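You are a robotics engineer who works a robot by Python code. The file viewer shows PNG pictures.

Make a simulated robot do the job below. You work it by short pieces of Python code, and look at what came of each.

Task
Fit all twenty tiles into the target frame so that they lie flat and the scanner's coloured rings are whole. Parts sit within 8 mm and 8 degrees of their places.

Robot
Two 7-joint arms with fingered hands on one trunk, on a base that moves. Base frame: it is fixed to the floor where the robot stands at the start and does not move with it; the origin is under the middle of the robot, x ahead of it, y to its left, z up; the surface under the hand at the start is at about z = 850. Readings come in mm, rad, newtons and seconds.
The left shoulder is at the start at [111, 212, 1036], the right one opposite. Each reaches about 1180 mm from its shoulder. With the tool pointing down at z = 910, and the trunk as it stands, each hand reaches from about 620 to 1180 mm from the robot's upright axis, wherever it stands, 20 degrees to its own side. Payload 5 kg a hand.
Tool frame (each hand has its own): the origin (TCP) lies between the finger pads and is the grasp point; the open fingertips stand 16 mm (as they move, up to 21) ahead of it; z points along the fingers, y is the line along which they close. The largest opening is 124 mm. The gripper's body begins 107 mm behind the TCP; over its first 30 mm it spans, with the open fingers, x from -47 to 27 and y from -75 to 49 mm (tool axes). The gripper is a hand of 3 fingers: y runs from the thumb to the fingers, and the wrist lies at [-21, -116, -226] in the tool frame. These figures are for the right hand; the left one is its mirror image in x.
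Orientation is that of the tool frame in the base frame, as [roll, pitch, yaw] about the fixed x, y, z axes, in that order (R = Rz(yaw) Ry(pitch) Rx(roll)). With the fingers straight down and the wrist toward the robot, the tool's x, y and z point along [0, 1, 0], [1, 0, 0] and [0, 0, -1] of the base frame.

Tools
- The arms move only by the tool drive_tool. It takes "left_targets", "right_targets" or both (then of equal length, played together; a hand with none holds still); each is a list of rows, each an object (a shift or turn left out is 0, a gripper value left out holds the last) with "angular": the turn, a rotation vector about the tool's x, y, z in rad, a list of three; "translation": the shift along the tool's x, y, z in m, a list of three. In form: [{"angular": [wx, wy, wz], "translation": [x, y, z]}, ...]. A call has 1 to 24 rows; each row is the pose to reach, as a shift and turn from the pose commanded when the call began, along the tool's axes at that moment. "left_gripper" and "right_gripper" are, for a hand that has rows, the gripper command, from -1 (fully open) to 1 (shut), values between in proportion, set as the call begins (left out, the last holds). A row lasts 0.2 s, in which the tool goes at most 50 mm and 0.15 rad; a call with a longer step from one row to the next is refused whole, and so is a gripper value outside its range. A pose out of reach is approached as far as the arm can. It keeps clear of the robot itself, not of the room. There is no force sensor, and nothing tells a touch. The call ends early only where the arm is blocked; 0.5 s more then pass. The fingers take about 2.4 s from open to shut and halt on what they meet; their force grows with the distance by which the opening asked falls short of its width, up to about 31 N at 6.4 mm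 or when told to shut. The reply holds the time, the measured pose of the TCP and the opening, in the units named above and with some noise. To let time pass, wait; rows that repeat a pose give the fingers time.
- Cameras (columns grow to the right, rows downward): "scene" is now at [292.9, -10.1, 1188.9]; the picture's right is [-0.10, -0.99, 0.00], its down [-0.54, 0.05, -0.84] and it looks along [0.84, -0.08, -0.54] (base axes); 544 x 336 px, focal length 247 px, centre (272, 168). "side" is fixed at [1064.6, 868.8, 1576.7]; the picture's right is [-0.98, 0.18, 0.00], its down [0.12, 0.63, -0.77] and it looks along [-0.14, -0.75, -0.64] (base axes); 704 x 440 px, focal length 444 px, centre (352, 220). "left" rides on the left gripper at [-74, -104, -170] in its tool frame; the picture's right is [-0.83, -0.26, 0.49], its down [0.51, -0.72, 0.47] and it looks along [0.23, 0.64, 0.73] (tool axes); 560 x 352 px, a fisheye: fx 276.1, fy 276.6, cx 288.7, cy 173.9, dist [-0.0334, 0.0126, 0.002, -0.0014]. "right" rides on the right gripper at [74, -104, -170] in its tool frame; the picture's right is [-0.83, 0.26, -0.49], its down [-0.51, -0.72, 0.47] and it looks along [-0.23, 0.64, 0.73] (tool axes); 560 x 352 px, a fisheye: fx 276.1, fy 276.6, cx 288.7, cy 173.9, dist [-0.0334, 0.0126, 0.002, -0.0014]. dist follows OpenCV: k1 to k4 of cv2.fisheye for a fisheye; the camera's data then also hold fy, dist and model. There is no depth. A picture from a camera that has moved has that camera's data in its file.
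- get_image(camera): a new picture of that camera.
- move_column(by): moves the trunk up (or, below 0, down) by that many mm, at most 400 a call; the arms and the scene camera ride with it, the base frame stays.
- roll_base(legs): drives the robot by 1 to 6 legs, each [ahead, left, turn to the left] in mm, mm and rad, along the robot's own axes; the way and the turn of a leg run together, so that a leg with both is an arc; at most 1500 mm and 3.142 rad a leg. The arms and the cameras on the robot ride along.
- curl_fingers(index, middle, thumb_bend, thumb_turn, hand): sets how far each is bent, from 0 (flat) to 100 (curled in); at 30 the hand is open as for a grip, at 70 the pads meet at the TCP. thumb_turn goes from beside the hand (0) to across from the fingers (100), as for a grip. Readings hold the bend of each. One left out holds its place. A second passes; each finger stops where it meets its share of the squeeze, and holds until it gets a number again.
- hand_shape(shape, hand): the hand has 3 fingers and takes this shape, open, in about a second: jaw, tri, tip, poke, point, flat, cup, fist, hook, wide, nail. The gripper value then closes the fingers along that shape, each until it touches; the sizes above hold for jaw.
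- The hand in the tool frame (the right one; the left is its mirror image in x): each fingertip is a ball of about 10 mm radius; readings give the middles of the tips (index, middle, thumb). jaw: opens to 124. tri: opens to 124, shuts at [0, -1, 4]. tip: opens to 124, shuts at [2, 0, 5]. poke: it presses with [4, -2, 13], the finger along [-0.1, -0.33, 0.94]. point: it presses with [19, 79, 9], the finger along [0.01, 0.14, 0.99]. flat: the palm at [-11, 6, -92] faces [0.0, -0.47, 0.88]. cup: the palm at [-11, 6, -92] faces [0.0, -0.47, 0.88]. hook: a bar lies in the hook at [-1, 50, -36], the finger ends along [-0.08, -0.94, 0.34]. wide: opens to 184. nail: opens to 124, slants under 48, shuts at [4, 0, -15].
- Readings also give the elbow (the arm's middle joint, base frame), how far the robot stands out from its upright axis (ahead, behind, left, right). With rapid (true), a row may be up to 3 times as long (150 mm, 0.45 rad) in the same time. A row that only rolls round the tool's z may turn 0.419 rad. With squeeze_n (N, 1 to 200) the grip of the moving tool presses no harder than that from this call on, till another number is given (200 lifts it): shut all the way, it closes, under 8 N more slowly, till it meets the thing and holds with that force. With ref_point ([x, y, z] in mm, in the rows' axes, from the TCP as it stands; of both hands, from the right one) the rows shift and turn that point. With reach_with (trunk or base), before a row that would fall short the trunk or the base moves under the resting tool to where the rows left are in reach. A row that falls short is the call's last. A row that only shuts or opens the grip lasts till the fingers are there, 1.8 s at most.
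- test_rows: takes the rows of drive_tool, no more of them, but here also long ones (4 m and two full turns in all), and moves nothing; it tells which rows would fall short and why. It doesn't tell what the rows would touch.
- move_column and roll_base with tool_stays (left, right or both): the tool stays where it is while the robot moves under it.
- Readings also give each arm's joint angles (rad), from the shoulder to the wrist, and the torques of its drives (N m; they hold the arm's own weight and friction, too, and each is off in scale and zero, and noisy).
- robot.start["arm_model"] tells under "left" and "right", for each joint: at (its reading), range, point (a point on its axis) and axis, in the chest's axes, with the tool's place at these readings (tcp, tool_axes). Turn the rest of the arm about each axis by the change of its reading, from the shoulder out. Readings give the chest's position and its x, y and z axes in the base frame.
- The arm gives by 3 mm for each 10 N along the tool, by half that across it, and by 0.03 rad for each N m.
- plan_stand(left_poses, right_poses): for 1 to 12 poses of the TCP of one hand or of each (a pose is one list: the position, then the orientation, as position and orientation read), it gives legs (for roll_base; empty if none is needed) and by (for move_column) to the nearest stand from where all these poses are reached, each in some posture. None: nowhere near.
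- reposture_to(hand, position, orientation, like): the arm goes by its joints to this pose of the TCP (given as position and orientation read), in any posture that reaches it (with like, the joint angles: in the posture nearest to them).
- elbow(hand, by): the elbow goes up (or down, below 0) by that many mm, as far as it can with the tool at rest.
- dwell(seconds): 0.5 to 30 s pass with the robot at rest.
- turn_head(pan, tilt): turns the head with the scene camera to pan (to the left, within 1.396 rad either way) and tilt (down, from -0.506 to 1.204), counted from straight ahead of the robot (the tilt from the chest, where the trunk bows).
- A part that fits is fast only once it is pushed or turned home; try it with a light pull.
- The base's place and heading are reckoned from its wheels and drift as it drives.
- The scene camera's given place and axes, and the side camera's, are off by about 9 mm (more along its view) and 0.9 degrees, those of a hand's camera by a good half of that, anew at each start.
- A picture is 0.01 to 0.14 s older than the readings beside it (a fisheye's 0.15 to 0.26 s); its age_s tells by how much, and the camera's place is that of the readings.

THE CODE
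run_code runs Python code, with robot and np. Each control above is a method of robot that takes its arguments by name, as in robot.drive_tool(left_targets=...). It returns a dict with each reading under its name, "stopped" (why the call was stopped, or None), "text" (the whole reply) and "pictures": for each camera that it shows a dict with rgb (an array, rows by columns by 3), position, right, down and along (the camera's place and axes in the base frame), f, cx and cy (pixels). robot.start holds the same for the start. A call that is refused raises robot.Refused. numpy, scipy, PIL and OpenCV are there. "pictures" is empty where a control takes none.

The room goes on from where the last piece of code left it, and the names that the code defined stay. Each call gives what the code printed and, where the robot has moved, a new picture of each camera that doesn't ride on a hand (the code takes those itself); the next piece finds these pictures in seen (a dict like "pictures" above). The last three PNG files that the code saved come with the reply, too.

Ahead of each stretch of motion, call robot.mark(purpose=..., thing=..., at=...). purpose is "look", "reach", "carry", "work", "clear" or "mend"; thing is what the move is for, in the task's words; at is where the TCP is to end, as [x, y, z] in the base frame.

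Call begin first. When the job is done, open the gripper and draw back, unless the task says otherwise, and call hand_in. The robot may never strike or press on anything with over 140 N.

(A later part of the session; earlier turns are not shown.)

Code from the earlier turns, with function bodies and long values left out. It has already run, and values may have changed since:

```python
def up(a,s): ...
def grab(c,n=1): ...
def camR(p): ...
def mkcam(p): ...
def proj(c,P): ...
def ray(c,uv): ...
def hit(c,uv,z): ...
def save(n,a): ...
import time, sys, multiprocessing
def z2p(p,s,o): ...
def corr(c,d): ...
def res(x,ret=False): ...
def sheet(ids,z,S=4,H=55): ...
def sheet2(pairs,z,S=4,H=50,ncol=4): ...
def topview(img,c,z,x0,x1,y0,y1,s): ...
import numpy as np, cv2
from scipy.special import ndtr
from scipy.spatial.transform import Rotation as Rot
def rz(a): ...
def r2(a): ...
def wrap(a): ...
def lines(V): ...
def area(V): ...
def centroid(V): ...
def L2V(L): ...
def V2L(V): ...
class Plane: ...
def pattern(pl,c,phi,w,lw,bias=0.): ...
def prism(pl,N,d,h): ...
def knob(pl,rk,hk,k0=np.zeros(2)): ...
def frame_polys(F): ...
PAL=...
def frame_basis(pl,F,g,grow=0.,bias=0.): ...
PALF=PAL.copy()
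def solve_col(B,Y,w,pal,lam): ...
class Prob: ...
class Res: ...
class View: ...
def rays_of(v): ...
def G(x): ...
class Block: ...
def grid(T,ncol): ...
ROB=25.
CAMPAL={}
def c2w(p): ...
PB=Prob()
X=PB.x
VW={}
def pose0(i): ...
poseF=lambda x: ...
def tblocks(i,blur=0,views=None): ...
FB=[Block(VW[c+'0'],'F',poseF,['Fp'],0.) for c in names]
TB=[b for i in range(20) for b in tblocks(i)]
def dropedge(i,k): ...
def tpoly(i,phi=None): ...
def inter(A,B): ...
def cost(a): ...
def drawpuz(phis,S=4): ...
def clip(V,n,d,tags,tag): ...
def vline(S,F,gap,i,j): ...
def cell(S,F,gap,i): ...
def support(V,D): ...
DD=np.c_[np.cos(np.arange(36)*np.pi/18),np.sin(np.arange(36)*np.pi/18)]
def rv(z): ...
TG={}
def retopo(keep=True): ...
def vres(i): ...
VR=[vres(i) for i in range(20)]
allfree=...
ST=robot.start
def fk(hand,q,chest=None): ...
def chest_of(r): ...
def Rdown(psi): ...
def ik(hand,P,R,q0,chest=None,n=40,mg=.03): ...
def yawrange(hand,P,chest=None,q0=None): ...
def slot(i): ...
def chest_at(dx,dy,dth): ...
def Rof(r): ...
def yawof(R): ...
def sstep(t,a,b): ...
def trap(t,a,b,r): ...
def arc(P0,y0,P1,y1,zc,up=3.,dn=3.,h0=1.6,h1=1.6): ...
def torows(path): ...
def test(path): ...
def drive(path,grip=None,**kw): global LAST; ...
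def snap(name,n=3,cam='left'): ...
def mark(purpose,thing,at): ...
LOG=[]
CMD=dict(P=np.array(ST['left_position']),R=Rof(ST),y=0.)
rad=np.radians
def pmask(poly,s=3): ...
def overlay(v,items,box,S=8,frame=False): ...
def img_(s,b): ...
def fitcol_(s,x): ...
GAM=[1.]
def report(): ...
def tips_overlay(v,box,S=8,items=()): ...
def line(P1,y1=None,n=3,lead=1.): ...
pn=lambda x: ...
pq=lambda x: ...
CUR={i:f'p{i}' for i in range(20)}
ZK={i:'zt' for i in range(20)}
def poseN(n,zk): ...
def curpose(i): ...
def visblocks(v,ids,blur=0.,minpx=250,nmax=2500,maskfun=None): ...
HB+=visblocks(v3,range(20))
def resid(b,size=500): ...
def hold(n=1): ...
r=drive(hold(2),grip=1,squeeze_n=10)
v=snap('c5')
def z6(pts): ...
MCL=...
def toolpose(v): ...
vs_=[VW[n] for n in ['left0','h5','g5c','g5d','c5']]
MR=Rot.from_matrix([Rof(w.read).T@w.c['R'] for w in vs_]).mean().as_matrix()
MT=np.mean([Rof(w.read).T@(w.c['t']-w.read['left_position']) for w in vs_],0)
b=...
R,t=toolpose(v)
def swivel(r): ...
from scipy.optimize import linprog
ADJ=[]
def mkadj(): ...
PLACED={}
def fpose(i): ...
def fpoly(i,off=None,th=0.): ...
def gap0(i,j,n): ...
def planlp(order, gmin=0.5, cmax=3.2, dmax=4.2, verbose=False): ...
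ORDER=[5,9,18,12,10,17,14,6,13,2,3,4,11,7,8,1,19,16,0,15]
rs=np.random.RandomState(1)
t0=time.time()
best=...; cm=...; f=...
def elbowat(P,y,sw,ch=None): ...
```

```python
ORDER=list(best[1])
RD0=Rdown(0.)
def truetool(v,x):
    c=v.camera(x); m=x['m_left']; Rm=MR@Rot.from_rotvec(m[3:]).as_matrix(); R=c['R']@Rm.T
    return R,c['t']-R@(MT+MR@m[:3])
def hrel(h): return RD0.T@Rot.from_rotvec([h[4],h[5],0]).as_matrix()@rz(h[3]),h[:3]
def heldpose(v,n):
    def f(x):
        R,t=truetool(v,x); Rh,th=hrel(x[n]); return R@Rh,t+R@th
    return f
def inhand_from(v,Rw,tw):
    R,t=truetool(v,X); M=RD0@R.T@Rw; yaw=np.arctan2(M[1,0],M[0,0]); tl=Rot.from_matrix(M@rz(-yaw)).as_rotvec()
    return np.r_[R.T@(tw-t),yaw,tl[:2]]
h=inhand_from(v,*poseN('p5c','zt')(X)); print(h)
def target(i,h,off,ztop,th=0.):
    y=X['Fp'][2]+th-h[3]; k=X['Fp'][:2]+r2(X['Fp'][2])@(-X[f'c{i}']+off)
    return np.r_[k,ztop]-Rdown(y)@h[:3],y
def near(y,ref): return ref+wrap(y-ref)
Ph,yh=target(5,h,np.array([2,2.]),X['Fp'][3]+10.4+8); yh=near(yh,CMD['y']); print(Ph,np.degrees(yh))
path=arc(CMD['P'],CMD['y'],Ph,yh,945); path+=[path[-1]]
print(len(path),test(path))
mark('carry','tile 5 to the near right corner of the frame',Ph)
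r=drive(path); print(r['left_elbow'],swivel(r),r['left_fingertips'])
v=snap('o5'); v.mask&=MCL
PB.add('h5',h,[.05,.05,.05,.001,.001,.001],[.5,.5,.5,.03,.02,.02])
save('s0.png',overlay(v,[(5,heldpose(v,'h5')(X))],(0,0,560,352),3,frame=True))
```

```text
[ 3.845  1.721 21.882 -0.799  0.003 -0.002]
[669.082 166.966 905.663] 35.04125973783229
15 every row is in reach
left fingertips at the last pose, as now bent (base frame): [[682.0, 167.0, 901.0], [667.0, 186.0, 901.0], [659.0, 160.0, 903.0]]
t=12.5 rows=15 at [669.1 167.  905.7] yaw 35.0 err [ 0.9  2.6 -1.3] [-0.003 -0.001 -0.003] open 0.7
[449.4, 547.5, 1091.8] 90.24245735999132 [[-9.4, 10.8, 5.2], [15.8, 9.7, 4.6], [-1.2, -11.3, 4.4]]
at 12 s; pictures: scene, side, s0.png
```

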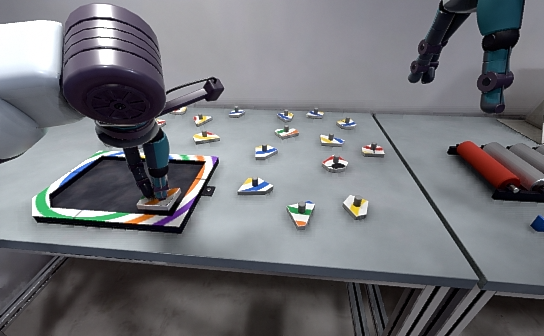

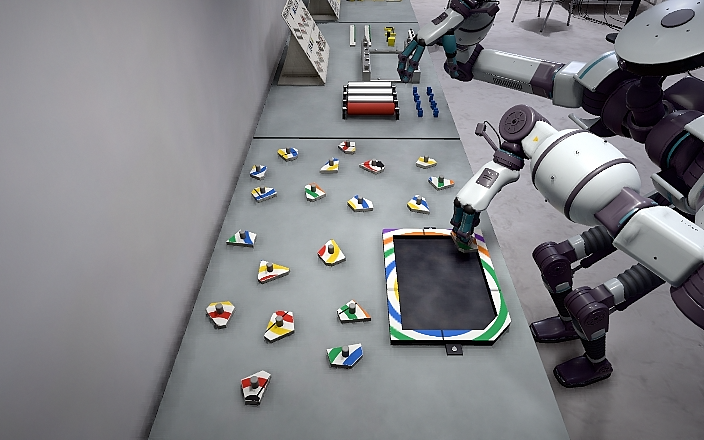

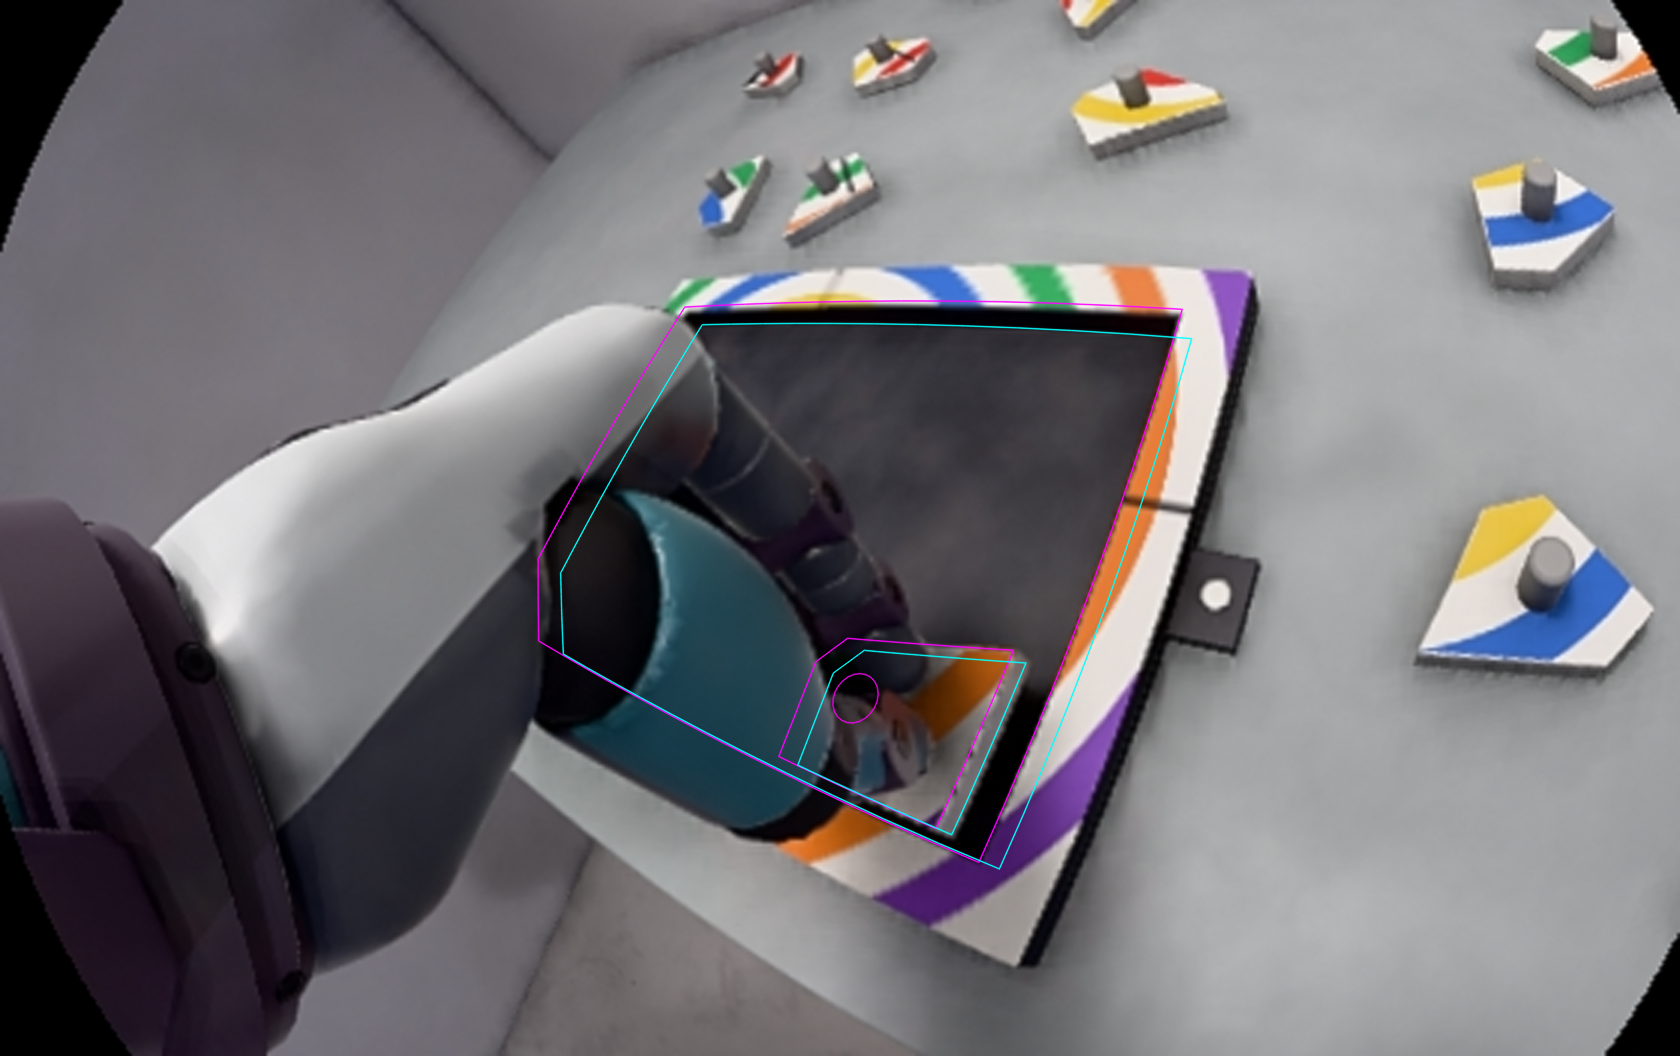

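```python
b2=r'''
def tileLN(x,i): L=x[f'L{i}']; return np.c_[np.cos(L[0::2]),np.sin(L[0::2])],L[1::2]
class Block2(Block):
    # ctx: list of (kind, pose, mode): mode 'level' (tops beside it), 'behind', 'hide' (mask out)
    ctx=()
    def oplane(s,x,pose):
        p=s.pose; s.pose=pose; pl=s.plane(x); s.pose=p; return pl
    def select(s,x):
        nm=s.nmax; s.nmax=10**7; ok=Block.select(s,x); s.nmax=nm
        if not ok: return False
        g=G(x); n=len(s.iy); keep=np.ones(n,bool); Cf=np.zeros((n,9)); Cb=np.zeros((n,10)); me=s.pose(x)[1]
        for kind,pose,mode in s.ctx:
            if kind!='F' and s.kind!='F' and np.linalg.norm((pose(x)[1]-me)[:2])>135: continue
            pl=s.oplane(x,pose); pad=s.mmpx*(1.3+1.5*s.blur)
            if kind=='F':
                N,d=lines(frame_polys(x['F'])); e=pl.p@N.T-d; sc=pl.scN(N); top=np.maximum(ndtr((x['F'][5]-e)/sc).prod(1)-ndtr(-e/sc).prod(1),0); side=0*top
                keep&=e.max(1)<x['F'][5]-pad; M,ln=pattern(pl,np.zeros(2),0.,g['w'],g['lw'])
            else:
                N,d=tileLN(x,kind); top,sil,db,e=prism(pl,N,d,g['th']); side=sil-top
                kn=knob(pl,g['rk'],g['hk'])[2]<g['rk']+pad
                if mode=='hide': keep&=~kn&(np.minimum(e,e-g['th']*(pl.q@N.T)).max(1)>pad+1.5); continue
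                if mode=='behind' and s.aux0(x) is not None: kn&=~(s.aux0(x)&(knob(pl,g['rk'],max(s.pose(x)[1][2]-pose(x)[1][2],0))[2]<g['rk']+pad)&False)
                keep&=~kn; M,ln=pattern(pl,x[f'c{kind}'],0.,g['w'],g['lw'])
                if s.kind=='F': keep&=(side<.1)|(s.plane_e(x)>pad)|(s.plane_e(x)>-pad)
            C=np.c_[M,ln]*top[:,None]
            if mode=='level': Cf+=C
            else: Cb[:,:9]+=C; Cb[:,9]+=side
            if mode=='level' and s.kind!='F': Cb[:,9]+=side
        k=np.nonzero(keep)[0]
        if len(k)<30: return False
        if len(k)>s.nmax: k=np.sort(np.random.RandomState(0).choice(k,s.nmax,replace=False))
        Cf/=np.maximum(Cf.sum(1),1)[:,None]; Cb[:,9]=np.minimum(Cb[:,9],np.maximum(1-Cb[:,:9].sum(1),0)); Cb/=np.maximum(Cb.sum(1),1)[:,None]
        s.Cf,s.Cb=Cf[k],Cb[k]; s.setpix(s.iy[k],s.ix[k]); s.n=len(k); return True
    def aux0(s,x): return None
    def plane_e(s,x):
        N,d=lines(frame_polys(x['F'])); return (s.plane(x).p@N.T-d).max(1)
    def basis(s,x):
        B,aux=Block.basis(s,x)
        B=np.c_[B[:,:19],B[:,21:22]] if s.kind!='F' else B[:,:19]
        if not len(s.ctx): return B,aux
        own=B[:,:9].sum(1)+(B[:,11]+B[:,12] if s.kind!='F' else 0); cf=s.Cf.sum(1); room=np.maximum(1-own,1e-6); f=np.minimum(cf/room,1)
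        rest=[9,10,13,14,15,16,17,19] if s.kind!='F' else [9,10,11,12,13,14,15,16,17,18]
        B[:,rest]*=(1-f)[:,None]; B[:,:9]+=s.Cf*(f*room/np.maximum(cf,1e-6))[:,None]
        if s.kind=='F': return B,aux
        bg=B[:,9].copy(); B[:,[9,13,14,15,19]]*=(1-s.Cb.sum(1))[:,None]
        return np.c_[B,s.Cb*bg[:,None]],aux
    def fitcol(s,x):
        Y=s.v.img(s.blur)[s.iy,s.ix].astype(float); B,aux=s.basis(x); s.aux=aux
        pal=np.zeros((B.shape[1],3)); pal[:13]=PALF if s.kind=='F' else PAL; pal[:9]=CAMPAL.get(s.v.cam,PAL)[:9]
        lam=np.r_[[4.]*8,8.,.02,.3,.3,.3,[.5]*(B.shape[1]-13)]
        if B.shape[1]>25: pal[20:29]=pal[:9]; pal[29]=120; pal[9]=70; lam[20:]=2.
        pal=255*(np.clip(pal,0,255)/255)**GAM[0]
        top=B[:,:9].sum(1); m0=(B[:,:9]@pal[:9]).mean(1); k=top>.9
        if k.sum()<10: k=top>=np.sort(top)[-10]
        gain=np.clip(np.median(Y[k].mean(1)/np.maximum(m0[k],3)),.03,1.5); sh=np.full(len(B),gain); w=np.ones(len(B))
        lo,hi=s.box; sg=np.hypot(max(5/s.mmpx,3.),1.5*s.blur); shp=(hi[1]-lo[1],hi[0]-lo[0]); iy,ix=s.iy-lo[1],s.ix-lo[0]
        def sm(val): a=np.zeros(shp,np.float32); a[iy,ix]=val; return cv2.GaussianBlur(a,(0,0),sg,borderType=cv2.BORDER_CONSTANT)[iy,ix]
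        for it in range(4):
            s.Y=Y/sh[:,None]; C,H=solve_col(B,s.Y,w,pal,lam); Mo=B@C; e=((Mo-s.Y)**2).mean(1); w=1/(1+e/ROB**2)
            if it<3:
                ww=np.sqrt(w)*(.15+top); num=sm(ww*(Y*Mo).sum(1)); den=sm(ww*(Mo*Mo).sum(1)); ep=.02*np.median(den)+1e-6
                sh=np.clip((num+ep*gain)/(den+ep),gain*.3,gain*3)
        s.C,s.Hc,s.w,s.B,s.sh,s.gain=C,H,w,B,sh,gain; s.rms=np.sqrt((w*e).sum()/w.sum())
def mkblock(v,kind,pose,deps,ctx=(),blur=0.,nmax=2500,margin=6.):
    b=Block2(v,kind,pose,deps,blur,margin,nmax=nmax); b.ctx=ctx; return b
def resid(b,size=500):
    nm=b.nmax; b.nmax=10**7; b.select(X); b.fitcol(X); b.nmax=nm
    lo=np.array([b.ix.min(),b.iy.min()]); hi=np.array([b.ix.max(),b.iy.max()])+1
    a=b.v.img(b.blur)/b.gain*.8; m=a*0; m[b.iy,b.ix]=b.B@b.C*b.sh[:,None]/b.gain*.8; d=a*0+128; d[b.iy,b.ix]=128+2.*(b.Y-b.B@b.C)
    n=max(hi-lo); out=[]
    for q in (255*(a/255)**(1/GAM[0]),255*(np.maximum(m,0)/255)**(1/GAM[0]),d):
        t=np.zeros((n,n,3),np.float32); t[:hi[1]-lo[1],:hi[0]-lo[0]]=q[lo[1]:hi[1],lo[0]:hi[0]]; out.append(cv2.resize(t,(size,size),interpolation=cv2.INTER_LINEAR))
    return np.hstack(out)
def sceneblocks(v,held=None,hn=None,blur=0.,skip=(),maxd=600,minpx=200):
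    # blocks of everything that stands still in this view, and the held tile's block
    hide=[(held,heldpose(v,hn),'hide')] if held is not None else []
    pl=[i for i in PLACED if i!=held and i not in skip]; out=[]
    b=mkblock(v,'F',poseF,['Fp'],[(i,curpose(i),'level') for i in pl]+hide,blur,5000,5.)
    if b.select(X) and b.n>400: out.append(b)
    c=v.camera(X)
    for i in range(20):
        if i==held or i in skip or np.linalg.norm(curpose(i)(X)[1]-c['t'])>maxd*(1 if v.cam=='left' else 9): continue
        ctx=hide+([('F',poseF,'level')]+[(j,curpose(j),'level') for j in pl if j!=i] if i in PLACED else [])
        b=mkblock(v,i,curpose(i),[CUR[i],ZK[i]],ctx,blur,2000,4. if i in PLACED else 6.)
        if b.select(X) and b.n>minpx and (b.basis(X)[1][0]<0).sum()>minpx*.4: out.append(b)
    hb=None
    if held is not None:
        hb=mkblock(v,held,heldpose(v,hn),[hn],[('F',poseF,'behind')]+[(j,curpose(j),'behind') for j in pl] if np.linalg.norm(heldpose(v,hn)(X)[1][:2]-[755,255])<190 else [],blur,4000,4.)
    return out,hb
'''
open('b2.py','w').write(b2); exec(b2)
t0=time.time()
LOOSE=np.array([3,3,3,.008,.008,.008]); PB.prior['v_o5']=(np.zeros(6),LOOSE)
for bl in (2,0):
    sb,hb=sceneblocks(v,5,'h5',bl); print(PB.solve(sb,['v_o5'],5),X['v_o5'],[(b.kind,round(float(b.rms),1)) for b in sb])
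for bl in (1.5,0):
    sb,hb=sceneblocks(v,5,'h5',bl); print(PB.solve([hb],['h5'],6),X['h5'],PB.sd('h5'))
print(time.time()-t0)
save('s0.png',np.vstack([resid(sb[0],600),resid(hb,600)]))
```

```text
5.714281175736803 [-0.593 -0.595 -0.729  0.002  0.    -0.001] [('F', 6.4), (2, 5.5), (9, 5.5), (10, 5.4), (11, 6.1), (14, 5.2), (17, 5.7)]
9.267141084360492 [-0.418 -0.485 -0.865  0.002 -0.    -0.001] [('F', 8.3), (2, 11.2), (9, 9.0), (10, 9.6), (11, 8.4), (14, 9.3), (17, 9.0)]
19.355107131810932 [ 3.931  1.369 21.952 -0.792  0.003 -0.002] [0.231 0.276 0.433 0.01  0.017 0.017]
22.42594870175121 [ 3.304  1.19  22.017 -0.805 -0.018  0.032] [0.131 0.193 0.384 0.006 0.012 0.01 ]
3.630025863647461
at 12 s; pictures: s0.png
```

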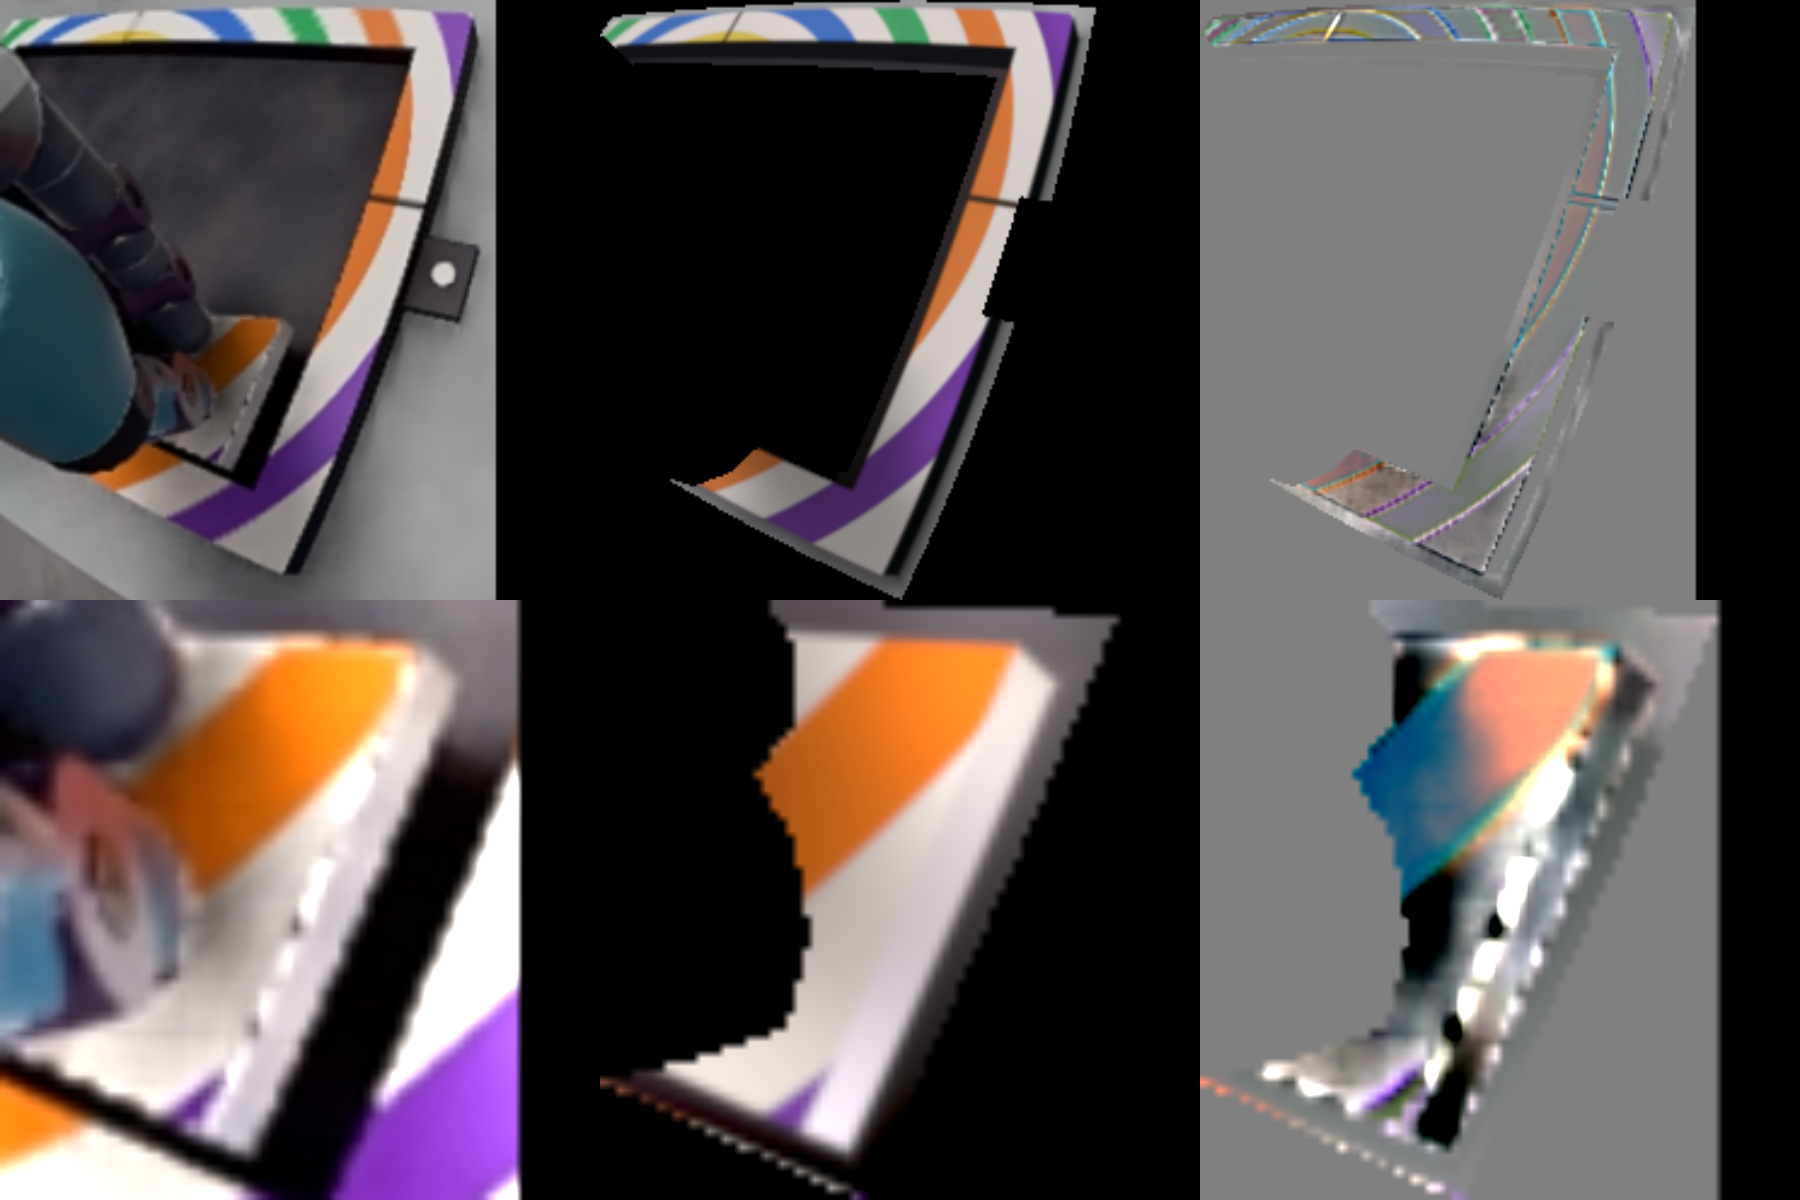

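```python
b3=r'''
def G(x): g=x['g']; return dict(w=g[0],lw=g[1],th=g[2],rk=g[3],hk=g[4],bv=g[5])
def tile_basis(pl,L,c,phi,g,grow=0.,bias=0.):
    a=L[0::2]; N=np.c_[np.cos(a),np.sin(a)]; d=L[1::2]+grow; bv=g['bv']
    sc=pl.scN(N); e=pl.p@N.T-d; qn=pl.q@N.T
    top=ndtr(-(e+bv)/sc).prod(1); eb=np.minimum(e+bv,e-bv*qn); bev=np.maximum(ndtr(-eb/sc).prod(1),top)
    es=np.minimum(eb,np.minimum(e-(g['th']-bv)*qn,e+bv-g['th']*qn)); sil=ndtr(-es/sc).prod(1)
    t=np.stack([-pl.q[:,1],pl.q[:,0]],1); t/=np.linalg.norm(t,axis=1,keepdims=True)+1e-9
    Np=np.roll(N,1,0); dp=np.roll(d,1); det=Np[:,0]*N[:,1]-Np[:,1]*N[:,0]; V=np.c_[dp*N[:,1]-d*Np[:,1],Np[:,0]*d-N[:,0]*dp]/det[:,None]
    tv=t@V.T; tp=(t*pl.p).sum(1); lat=np.maximum(tp-tv.max(1),tv.min(1)-tp); sil=np.maximum(np.minimum(sil,ndtr(-lat/pl.scn(t))),bev)
    db=np.maximum((e-g['th']*qn).max(1),0)
    M,ln=pattern(pl,c,phi,g['w'],g['lw'],bias); ks,kt,rk=knob(pl,g['rk'],g['hk'])
    nk=1-ks; bg=(1-sil)*nk; sd=(sil-bev)*nk; x=pl.p/50; t=top*nk; r0=np.sqrt((pl.p**2).sum(1))
    return np.c_[M*t[:,None],ln*t,bg,sd,ks-kt,kt, bg*x[:,0],bg*x[:,1],bg*np.exp(-db/7),sd*x[:,0],sd*x[:,1],M[:,0]*t*np.exp(-np.maximum(r0-7,0)/5),bg*np.exp(-db/2.5),(bev-top)*nk],(e.max(1),db,sil,ks,rk,e,qn)
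def sel3(s,x):
    s.face=None
    if not Block2.select(s,x): return False
    if s.kind!='F':
        N,d=tileLN(x,s.kind); pl=s.plane(x); e=pl.p@N.T-d; qn=pl.q@N.T; f=np.exp((e-e.max(1,keepdims=True))/.7); s.face=f/f.sum(1,keepdims=True)
        z=np.where(qn>.03,e/np.maximum(qn,.03),-99); f=np.exp((z-z.max(1,keepdims=True))/1.); s.face2=f/f.sum(1,keepdims=True)
    return True
def bas3(s,x):
    B,aux=Block.basis(s,x); T=s.kind!='F'
    if not T: B=B[:,:19]
    parts=[B]
    if len(s.ctx):
        own=B[:,:9].sum(1)+(B[:,11]+B[:,12]+B[:,20] if T else 0); cf=s.Cf.sum(1); room=np.maximum(1-own,1e-6); f=np.minimum(cf/room,1)
        rest=[9,10,13,14,15,16,17,19] if T else [9,10,11,12,13,14,15,16,17,18]
        B[:,rest]*=(1-f)[:,None]; B[:,:9]+=s.Cf*(f*room/np.maximum(cf,1e-6))[:,None]
        if T: bg=B[:,9].copy(); B[:,[9,13,14,15,19]]*=(1-s.Cb.sum(1))[:,None]; parts.append(s.Cb*bg[:,None])
    if T: parts+=[s.face*B[:,20:21],s.face2*B[:,10:11]]
    return np.hstack(parts),aux
def fit3(s,x):
    Y=s.v.img(s.blur)[s.iy,s.ix].astype(float); B,aux=s.basis(x); s.aux=aux; T=s.kind!='F'
    pal=np.zeros((B.shape[1],3)); pal[:13]=PAL if T else PALF; pal[:9]=CAMPAL.get(s.v.cam,PAL)[:9]
    lam=np.r_[[4.]*8,8.,.02,.3,.3,.3,[.5]*(B.shape[1]-13)]
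    if T:
        pal[20]=pal[0]*.88; lam[20]=6; ne=s.face.shape[1]; lam[-2*ne:-ne]=4; lam[-ne:]=1.5
        if len(s.ctx): pal[21:30]=pal[:9]*.9; pal[30]=120; pal[9]=70; lam[21:31]=2.
    pal=255*(np.clip(pal,0,255)/255)**GAM[0]
    top=B[:,:9].sum(1); m0=(B[:,:9]@pal[:9]).mean(1); k=top>.9
    if k.sum()<10: k=top>=np.sort(top)[-10]
    gain=np.clip(np.median(Y[k].mean(1)/np.maximum(m0[k],3)),.03,1.5); sh=np.full(len(B),gain); w=np.ones(len(B))
    lo,hi=s.box; sg=np.hypot(max(3.5/s.mmpx,3.),1.5*s.blur); shp=(hi[1]-lo[1],hi[0]-lo[0]); iy,ix=s.iy-lo[1],s.ix-lo[0]
    def sm(val): a=np.zeros(shp,np.float32); a[iy,ix]=val; return cv2.GaussianBlur(a,(0,0),sg,borderType=cv2.BORDER_CONSTANT)[iy,ix]
    for it in range(5):
        s.Y=Y/sh[:,None]; C,H=solve_col(B,s.Y,w,pal,lam); Mo=B@C; e=((Mo-s.Y)**2).mean(1); w=1/(1+e/ROB**2)
        if it<4:
            ww=np.sqrt(w)*(.15+top); Ms=Mo*sh[:,None]; num=sm(ww*(Y*Ms).sum(1)/sh**2); den=sm(ww*(Mo*Mo).sum(1)); ep=.02*np.median(den)+1e-6
            sh=np.clip(sh*(num+ep)/(den+ep),gain*.25,gain*3.5)
    s.C,s.Hc,s.w,s.B,s.sh,s.gain=C,H,w,B,sh,gain; s.rms=np.sqrt((w*e).sum()/w.sum())
class Block3(Block2):
    select=sel3; basis=bas3; fitcol=fit3
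def mkblock(v,kind,pose,deps,ctx=(),blur=0.,nmax=2500,margin=6.):
    b=Block3(v,kind,pose,deps,blur,margin,nmax=nmax); b.ctx=ctx; return b
'''
open('b3.py','w').write(b3); exec(b3)
PB.add('g',np.r_[X['g'][:5],.5],[.01,.02,.05,.05,.05,.02],[1,.5,1,1,3,.4])
def conv(b): return mkblock(b.v,b.kind,b.pose,[d for d in b.deps if d[0] in 'pz' and not d.startswith('phi') or d=='Fp'],(),0.,b.nmax)
OLD=[conv(b) for b in TB+FB+HB]; OLD=[b for b in OLD if b.select(X)]
w=VW['g5d']; OLD+=sceneblocks(w,skip=[5])[0]+[mkblock(w,5,curpose(5),['p5n','zt'])]
X['h5'][:]=h
sb,hb=sceneblocks(v,5,'h5',0); OLD+=sb+[hb]
extrafree=['v_h5','v_left0','v_g5c','v_g5d','v_o5','p5n','h5']
VSIG=np.array([.9,.9,.9,.002,.002,.002])
for n in ['v_left0','v_g5c','v_g5d','v_o5']: PB.prior[n]=(np.zeros(6),VSIG)
t0=time.time()
PB.solve(OLD,allfree+extrafree,5,verbose=True,damp=.3,extra=VR); print(time.time()-t0)
report(); print([(n,X[n]) for n in extrafree],PB.sd('zt'),PB.sd('m_left'))
save('s0.png',np.vstack([resid(hb,500),resid([b for b in OLD if b.kind==12 and b.v.name=='g5c'][0],500)]))
```

```text
0 7.79 0.682
1 7.58 0.707
2 7.52 0.308
3 7.49 0.194
4 7.47 0.173
58.219478368759155
Fp [781.918 291.61   -0.188 865.081] F [-116.964   76.655 -172.513  101.633   35.751   22.233   16.126   17.514] 
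g [16.737  1.577 11.621  6.984 18.616  0.553] zt [858.952] gap [0.778 2.731]
scene [-5.318  8.18   8.589 -0.004 -0.011 -0.006] [ 0.701  0.208 -0.156]
side [-3.289  2.894 -0.344  0.002  0.006 -0.001] [ 0.63   0.169 -0.088]
left [-5.755 -1.356 -3.751  0.003  0.002 -0.002] [ 0.571  0.053 -0.019]
right [ 1.558  4.438 -2.744  0.002 -0.    -0.001] [1.088 0.115 0.047]
[('v_h5', array([-0.219,  0.789, -0.387, -0.005,  0.003, -0.004])), ('v_left0', array([0.428, 0.583, 0.821, 0.   , 0.001, 0.001])), ('v_g5c', array([ 0.243, -0.811, -0.479, -0.001, -0.   ,  0.001])), ('v_g5d', array([-0.542,  0.961,  0.043,  0.   ,  0.   , -0.002])), ('v_o5', array([ 0.001, -0.877, -0.973,  0.001, -0.   ,  0.001])), ('p5n', array([1013.84 ,   -2.197,   -1.416])), ('h5', array([ 3.678,  1.543, 21.882, -0.805,  0.001,  0.024]))] [0.854] [0.528 0.507 0.737 0.001 0.001 0.002]
at 12 s; pictures: s0.png
```

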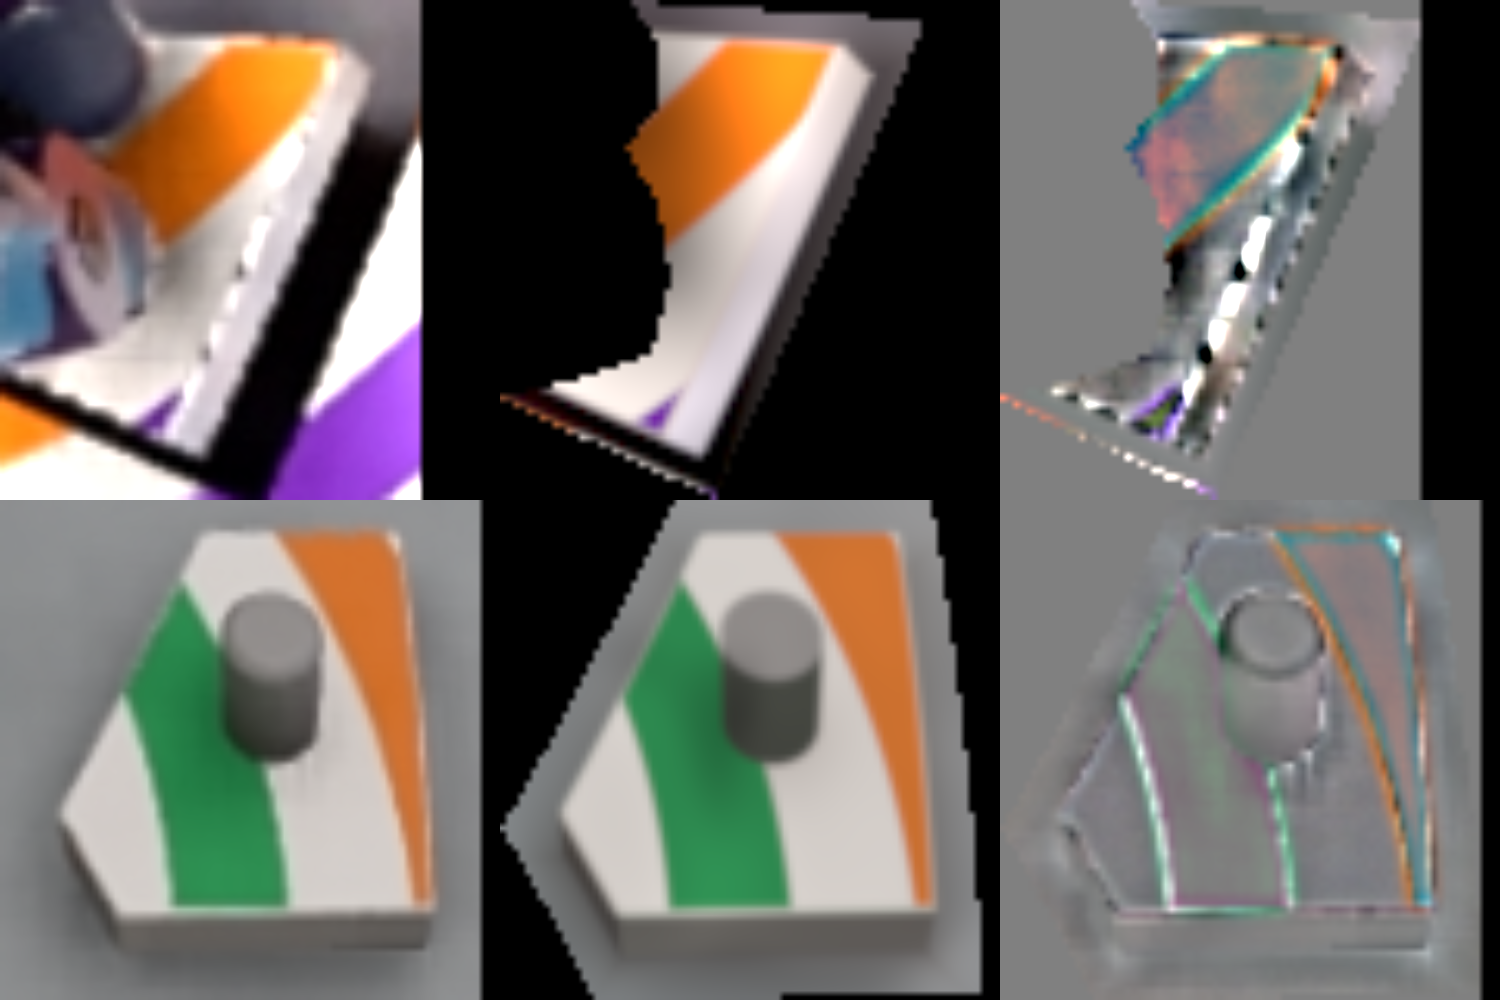

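```python
def prof(w,pts,zs):
    c=w.camera(X); R,t=poseF(X); out=[]
    for z in zs:
        uv=proj(c,np.c_[pts,np.full(len(pts),z)]@R.T+t).astype(np.float32)
        out.append(cv2.remap(w.raw,uv[None,:,0],uv[None,:,1],cv2.INTER_LINEAR).mean())
    return np.round(out).astype(int)
zs=np.arange(3,-24,-1.); F=X['F']; print(zs.astype(int))
print(prof(v,np.c_[np.full(80,F[1]),np.linspace(-165,-90,80)],zs))
print(prof(VW['left0'],np.c_[np.full(80,F[1]),np.linspace(-160,80,80)],zs))
print(prof(VW['scene0'],np.c_[np.full(80,F[1]),np.linspace(-160,80,80)],zs))
print(prof(VW['side0'],np.c_[np.linspace(-40,60,80),np.full(80,F[2])],zs))
print('outer')
print(prof(VW['scene0'],np.c_[np.full(80,F[0]-F[5]),np.linspace(-160,50,80)],zs))
print(prof(v,np.c_[np.linspace(-125,-60,80),np.full(80,F[2]-F[5])],zs))
Rt,tt=heldpose(v,'h5')(X); print(r2(-X['Fp'][2])@(tt[:2]-X['Fp'][:2])+X['c5'],tt[2],np.degrees(np.arctan2(Rt[1,0],Rt[0,0])-X['Fp'][2]),Rt[:,2])
```

```text
[  3   2   1   0  -1  -2  -3  -4  -5  -6  -7  -8  -9 -10 -11 -12 -13 -14 -15 -16 -17 -18 -19 -20 -21 -22 -23]
[189 188 179 150 106  64  31  13   5   4   4   4   4   4   4   6  14  27  39  46  48  49  50  51  52  53  54]
[179 170 155 134 108  82  58  38  23  12   6   3   3   4   8  13  20  28  36  44  51  56  59  60  61  61  62]
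[220 217 199 162 116  73  41  20   8   3   2   2   3   4   8  16  29  43  53  57  57  56  56  57  57  58  59]
[172 178 160 116  72  36  23  11   1   1   2   3   3   2   1   7  21  34  45  49  53  56  53  50  47  48  50]
outer
[178 183 176 144  96  55  29  15  10  10  11  12  11  12  13  15  12  10  16  33  63 101 133 147 148 147 148]
[147 141 128 107  81  57  37  24  17  15  14  15  16  17  16  15  15  17  23  33  47  61  74  84  89  93  95]
[2.115 4.891] 883.312833370377 -0.5575270275646975 [0.019 0.013 1.   ]
at 12 s; pictures: none, as the robot has not moved
```

```python
X['F'][6]=14.; X['F'][7]=18.; PB.prior['F']=(X['F'].copy(),np.array([20,20,20,20,10,10,0,0]))
PB.add('zf',[X['zt'][0]+4.],.05,1.)
mkadj(); PLAN,cm,f=planlp(ORDER,gmin=.3,cmax=3.,verbose=True)
def heldstate(v,i,hn):
    Rt,tt=heldpose(v,hn)(X); return r2(-X['Fp'][2])@(tt[:2]-X['Fp'][:2])+X[f'c{i}'],tt[2],wrap(np.arctan2(Rt[1,0],Rt[0,0])-X['Fp'][2])
def cmdfor(v,i,hn,off,ztop,th=0.):
    # command that takes the held tile from its measured place to the wanted one
    o,z,a=heldstate(v,i,hn); dy=th-a; R,t=truetool(v,X); k=heldpose(v,hn)(X)[1]
    dk=np.r_[r2(X['Fp'][2])@(off-o),ztop-z]; return CMD['P']+dk+(np.eye(3)-rz(dy))@(k-t),CMD['y']+dy
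def insertpath(v,i,hn,e,d,zend=0.):
    o,z,a=heldstate(v,i,hn); zf=X['zf'][0]; far=np.linalg.norm(o-e)
    pts=[(o+(e-o)*.8,z-(z-zf-16)*.5),(e,zf+15),(e,zf+8),(e,zf+3),(e+(d-e)*.5,zf+1.),(d,zf+.4+zend),(d,zf+zend),(d,zf+zend)]
    return [cmdfor(v,i,hn,q,zz) for q,zz in pts]
path=insertpath(v,5,'h5',np.array([1.5,1.8]),PLAN[5][:2])
mark('carry','tile 5 down into its place',path[-1][0])
r=drive(path); print(r['left_fingertips'])
def measure(name,i,hprev,free_tiles=(),hsig=(.6,.6,.6,.03,.02,.02),n=3):
    v=snap(name,n); v.mask&=MCL; PB.prior['v_'+name]=(np.zeros(6),LOOSE); hn='h_'+name
    PB.add(hn,X[hprev],[.05,.05,.05,.001,.001,.001],hsig)
    for bl in (2,0):
        sb,hb=sceneblocks(v,i,hn,bl); PB.solve(sb,['v_'+name],4)
    if len(free_tiles): PB.solve(sb,['v_'+name]+[CUR[j] for j in free_tiles],3)
    for bl in (1.5,0):
        sb,hb=sceneblocks(v,i,hn,bl); PB.solve([hb],[hn],5)
    o,z,a=heldstate(v,i,hn); v.sb,v.hb,v.hn=sb,hb,hn; R,t=truetool(v,X)
    print(name,'off',o.round(2),'ztop',round(z,2),'yaw',round(np.degrees(a),2),'| h',X[hn],'rms',round(hb.rms,1),'| true-cmd',(t-CMD['P']).round(1),'true-read',(t-v.read['left_position']).round(1),[(b.kind,round(float(b.rms))) for b in sb])
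    return v
v=measure('d5',5,'h5')
save('s0.png',np.vstack([resid(v.hb,400)])); save('s1.png',overlay(v,[(5,heldpose(v,v.hn)(X))],(230,170,400,320),7,frame=True))
```

```text
5 [-1.2 -1.5  0.5  0.5  3. ]
9 [-1.4 -2.   0.3  0.8  3. ]
18 [-1.9 -0.6  0.7  0.2  3. ]
10 [-2.6 -0.9  1.3  0.3  3. ]
12 [-0.1 -0.5 -0.4  0.5  3. ]
17 [ 0.   1.1 -0.1 -0.4  3. ]
14 [-1.   2.5  0.2 -2.5  3. ]
6 [-2.5 -0.7  0.2  0.1  3. ]
13 [ 0.3  1.  -0.3 -0.2  3. ]
2 [ 0.1  2.4  0.4 -3.9  3. ]
3 [ 2.2  2.2 -0.2 -5.8  3. ]
4 [ 2.  -2.  -0.3  2.   3. ]
7 [-1.6 -1.   2.3  2.5  3. ]
8 [-1.5 -1.9  0.9  2.6  3. ]
1 [-0.6  0.2  0.7 -1.2  3. ]
19 [-2.  -0.5  3.4  1.9  3. ]
0 [-0.9  0.3  2.8 -1.5  3. ]
15 [-2.5 -0.7  3.1  1.2  3. ]
16 [-0.4  2.6  1.6 -0.2  3. ]
11 [-0.  -0.  -0.3  0.   3. ]
t=14.1 rows=8 at [664.7 161.3 885.3] yaw 35.6 err [-0.3  1.2  1.4] [-0.    -0.005 -0.003] open 0.7
[[-9.4, 10.8, 5.2], [15.8, 9.7, 4.6], [-1.4, -10.8, 3.0]]
d5 off [-0.97 -0.72] ztop 865.19 yaw 0.58 | h [ 3.764  2.102 21.086 -0.796  0.041 -0.013] rms 19.5 | true-cmd [0.9 3.3 1. ] true-read [ 1.2  2.2 -0.4] [('F', 0), (2, 0), (9, 0), (10, 0), (11, 0), (14, 0), (17, 0)]
at 14 s; pictures: scene, side, s0.png, s1.png
```

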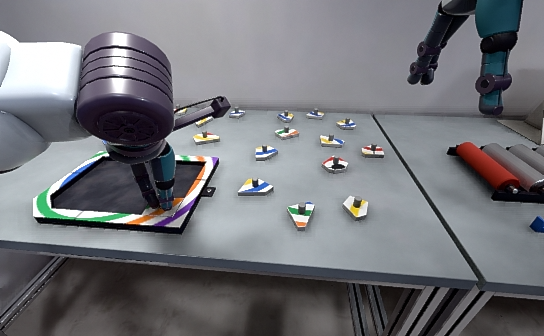

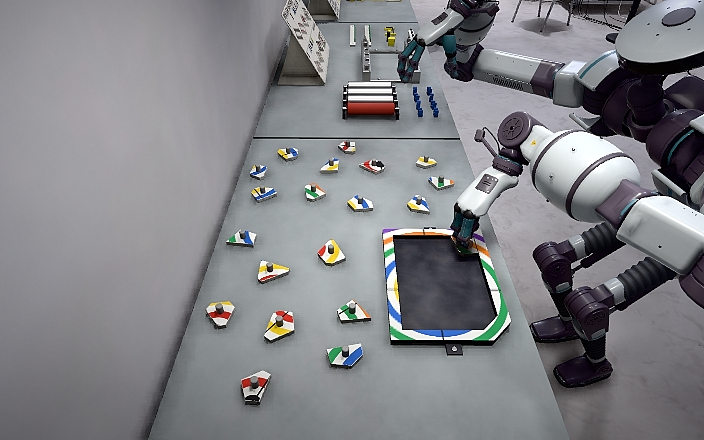

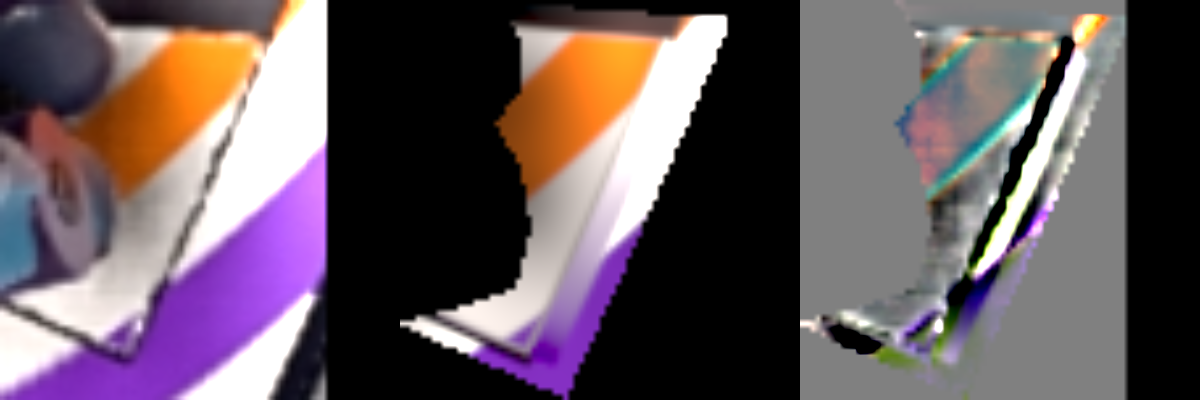

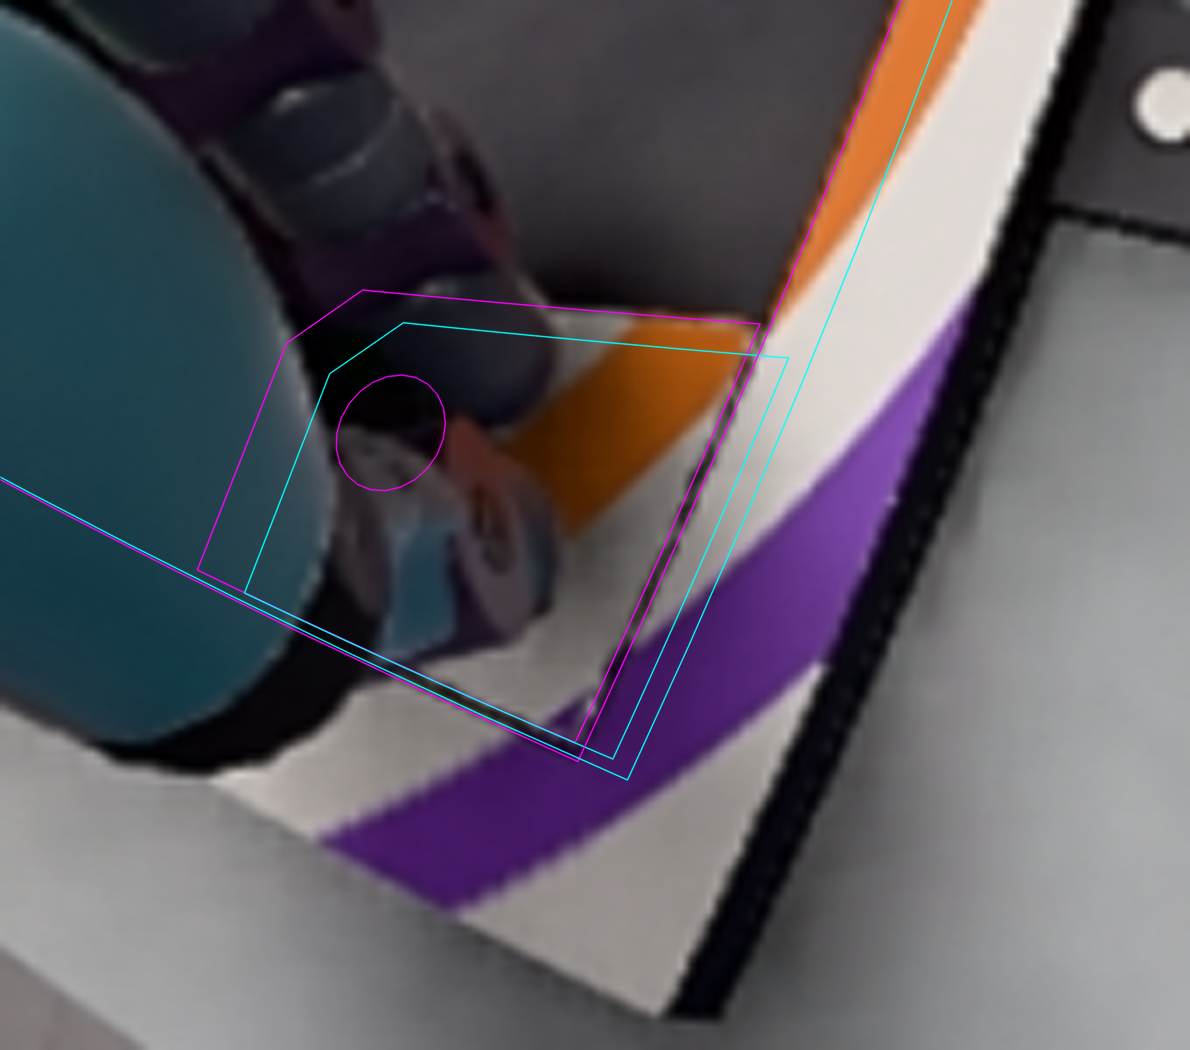

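```python
GOPEN=0.68
mark('clear','let go of tile 5',CMD['P'])
r=drive(hold(2),grip=GOPEN); print(r['left_fingertips'])
v=snap('r5'); 
save('s0.png',up(255*(v.raw[120:310,170:400]/255)**.7,6))
```

```text
t=15.7 rows=2 at [664.7 161.3 885.3] yaw 35.6 err [-0.9  0.2  0.8] [-0.002 -0.002 -0.004] open 20.2
[[-8.8, 19.7, 5.4], [16.1, 20.2, 5.1], [0.6, -21.6, 4.2]]
at 16 s; pictures: scene, side, s0.png
```

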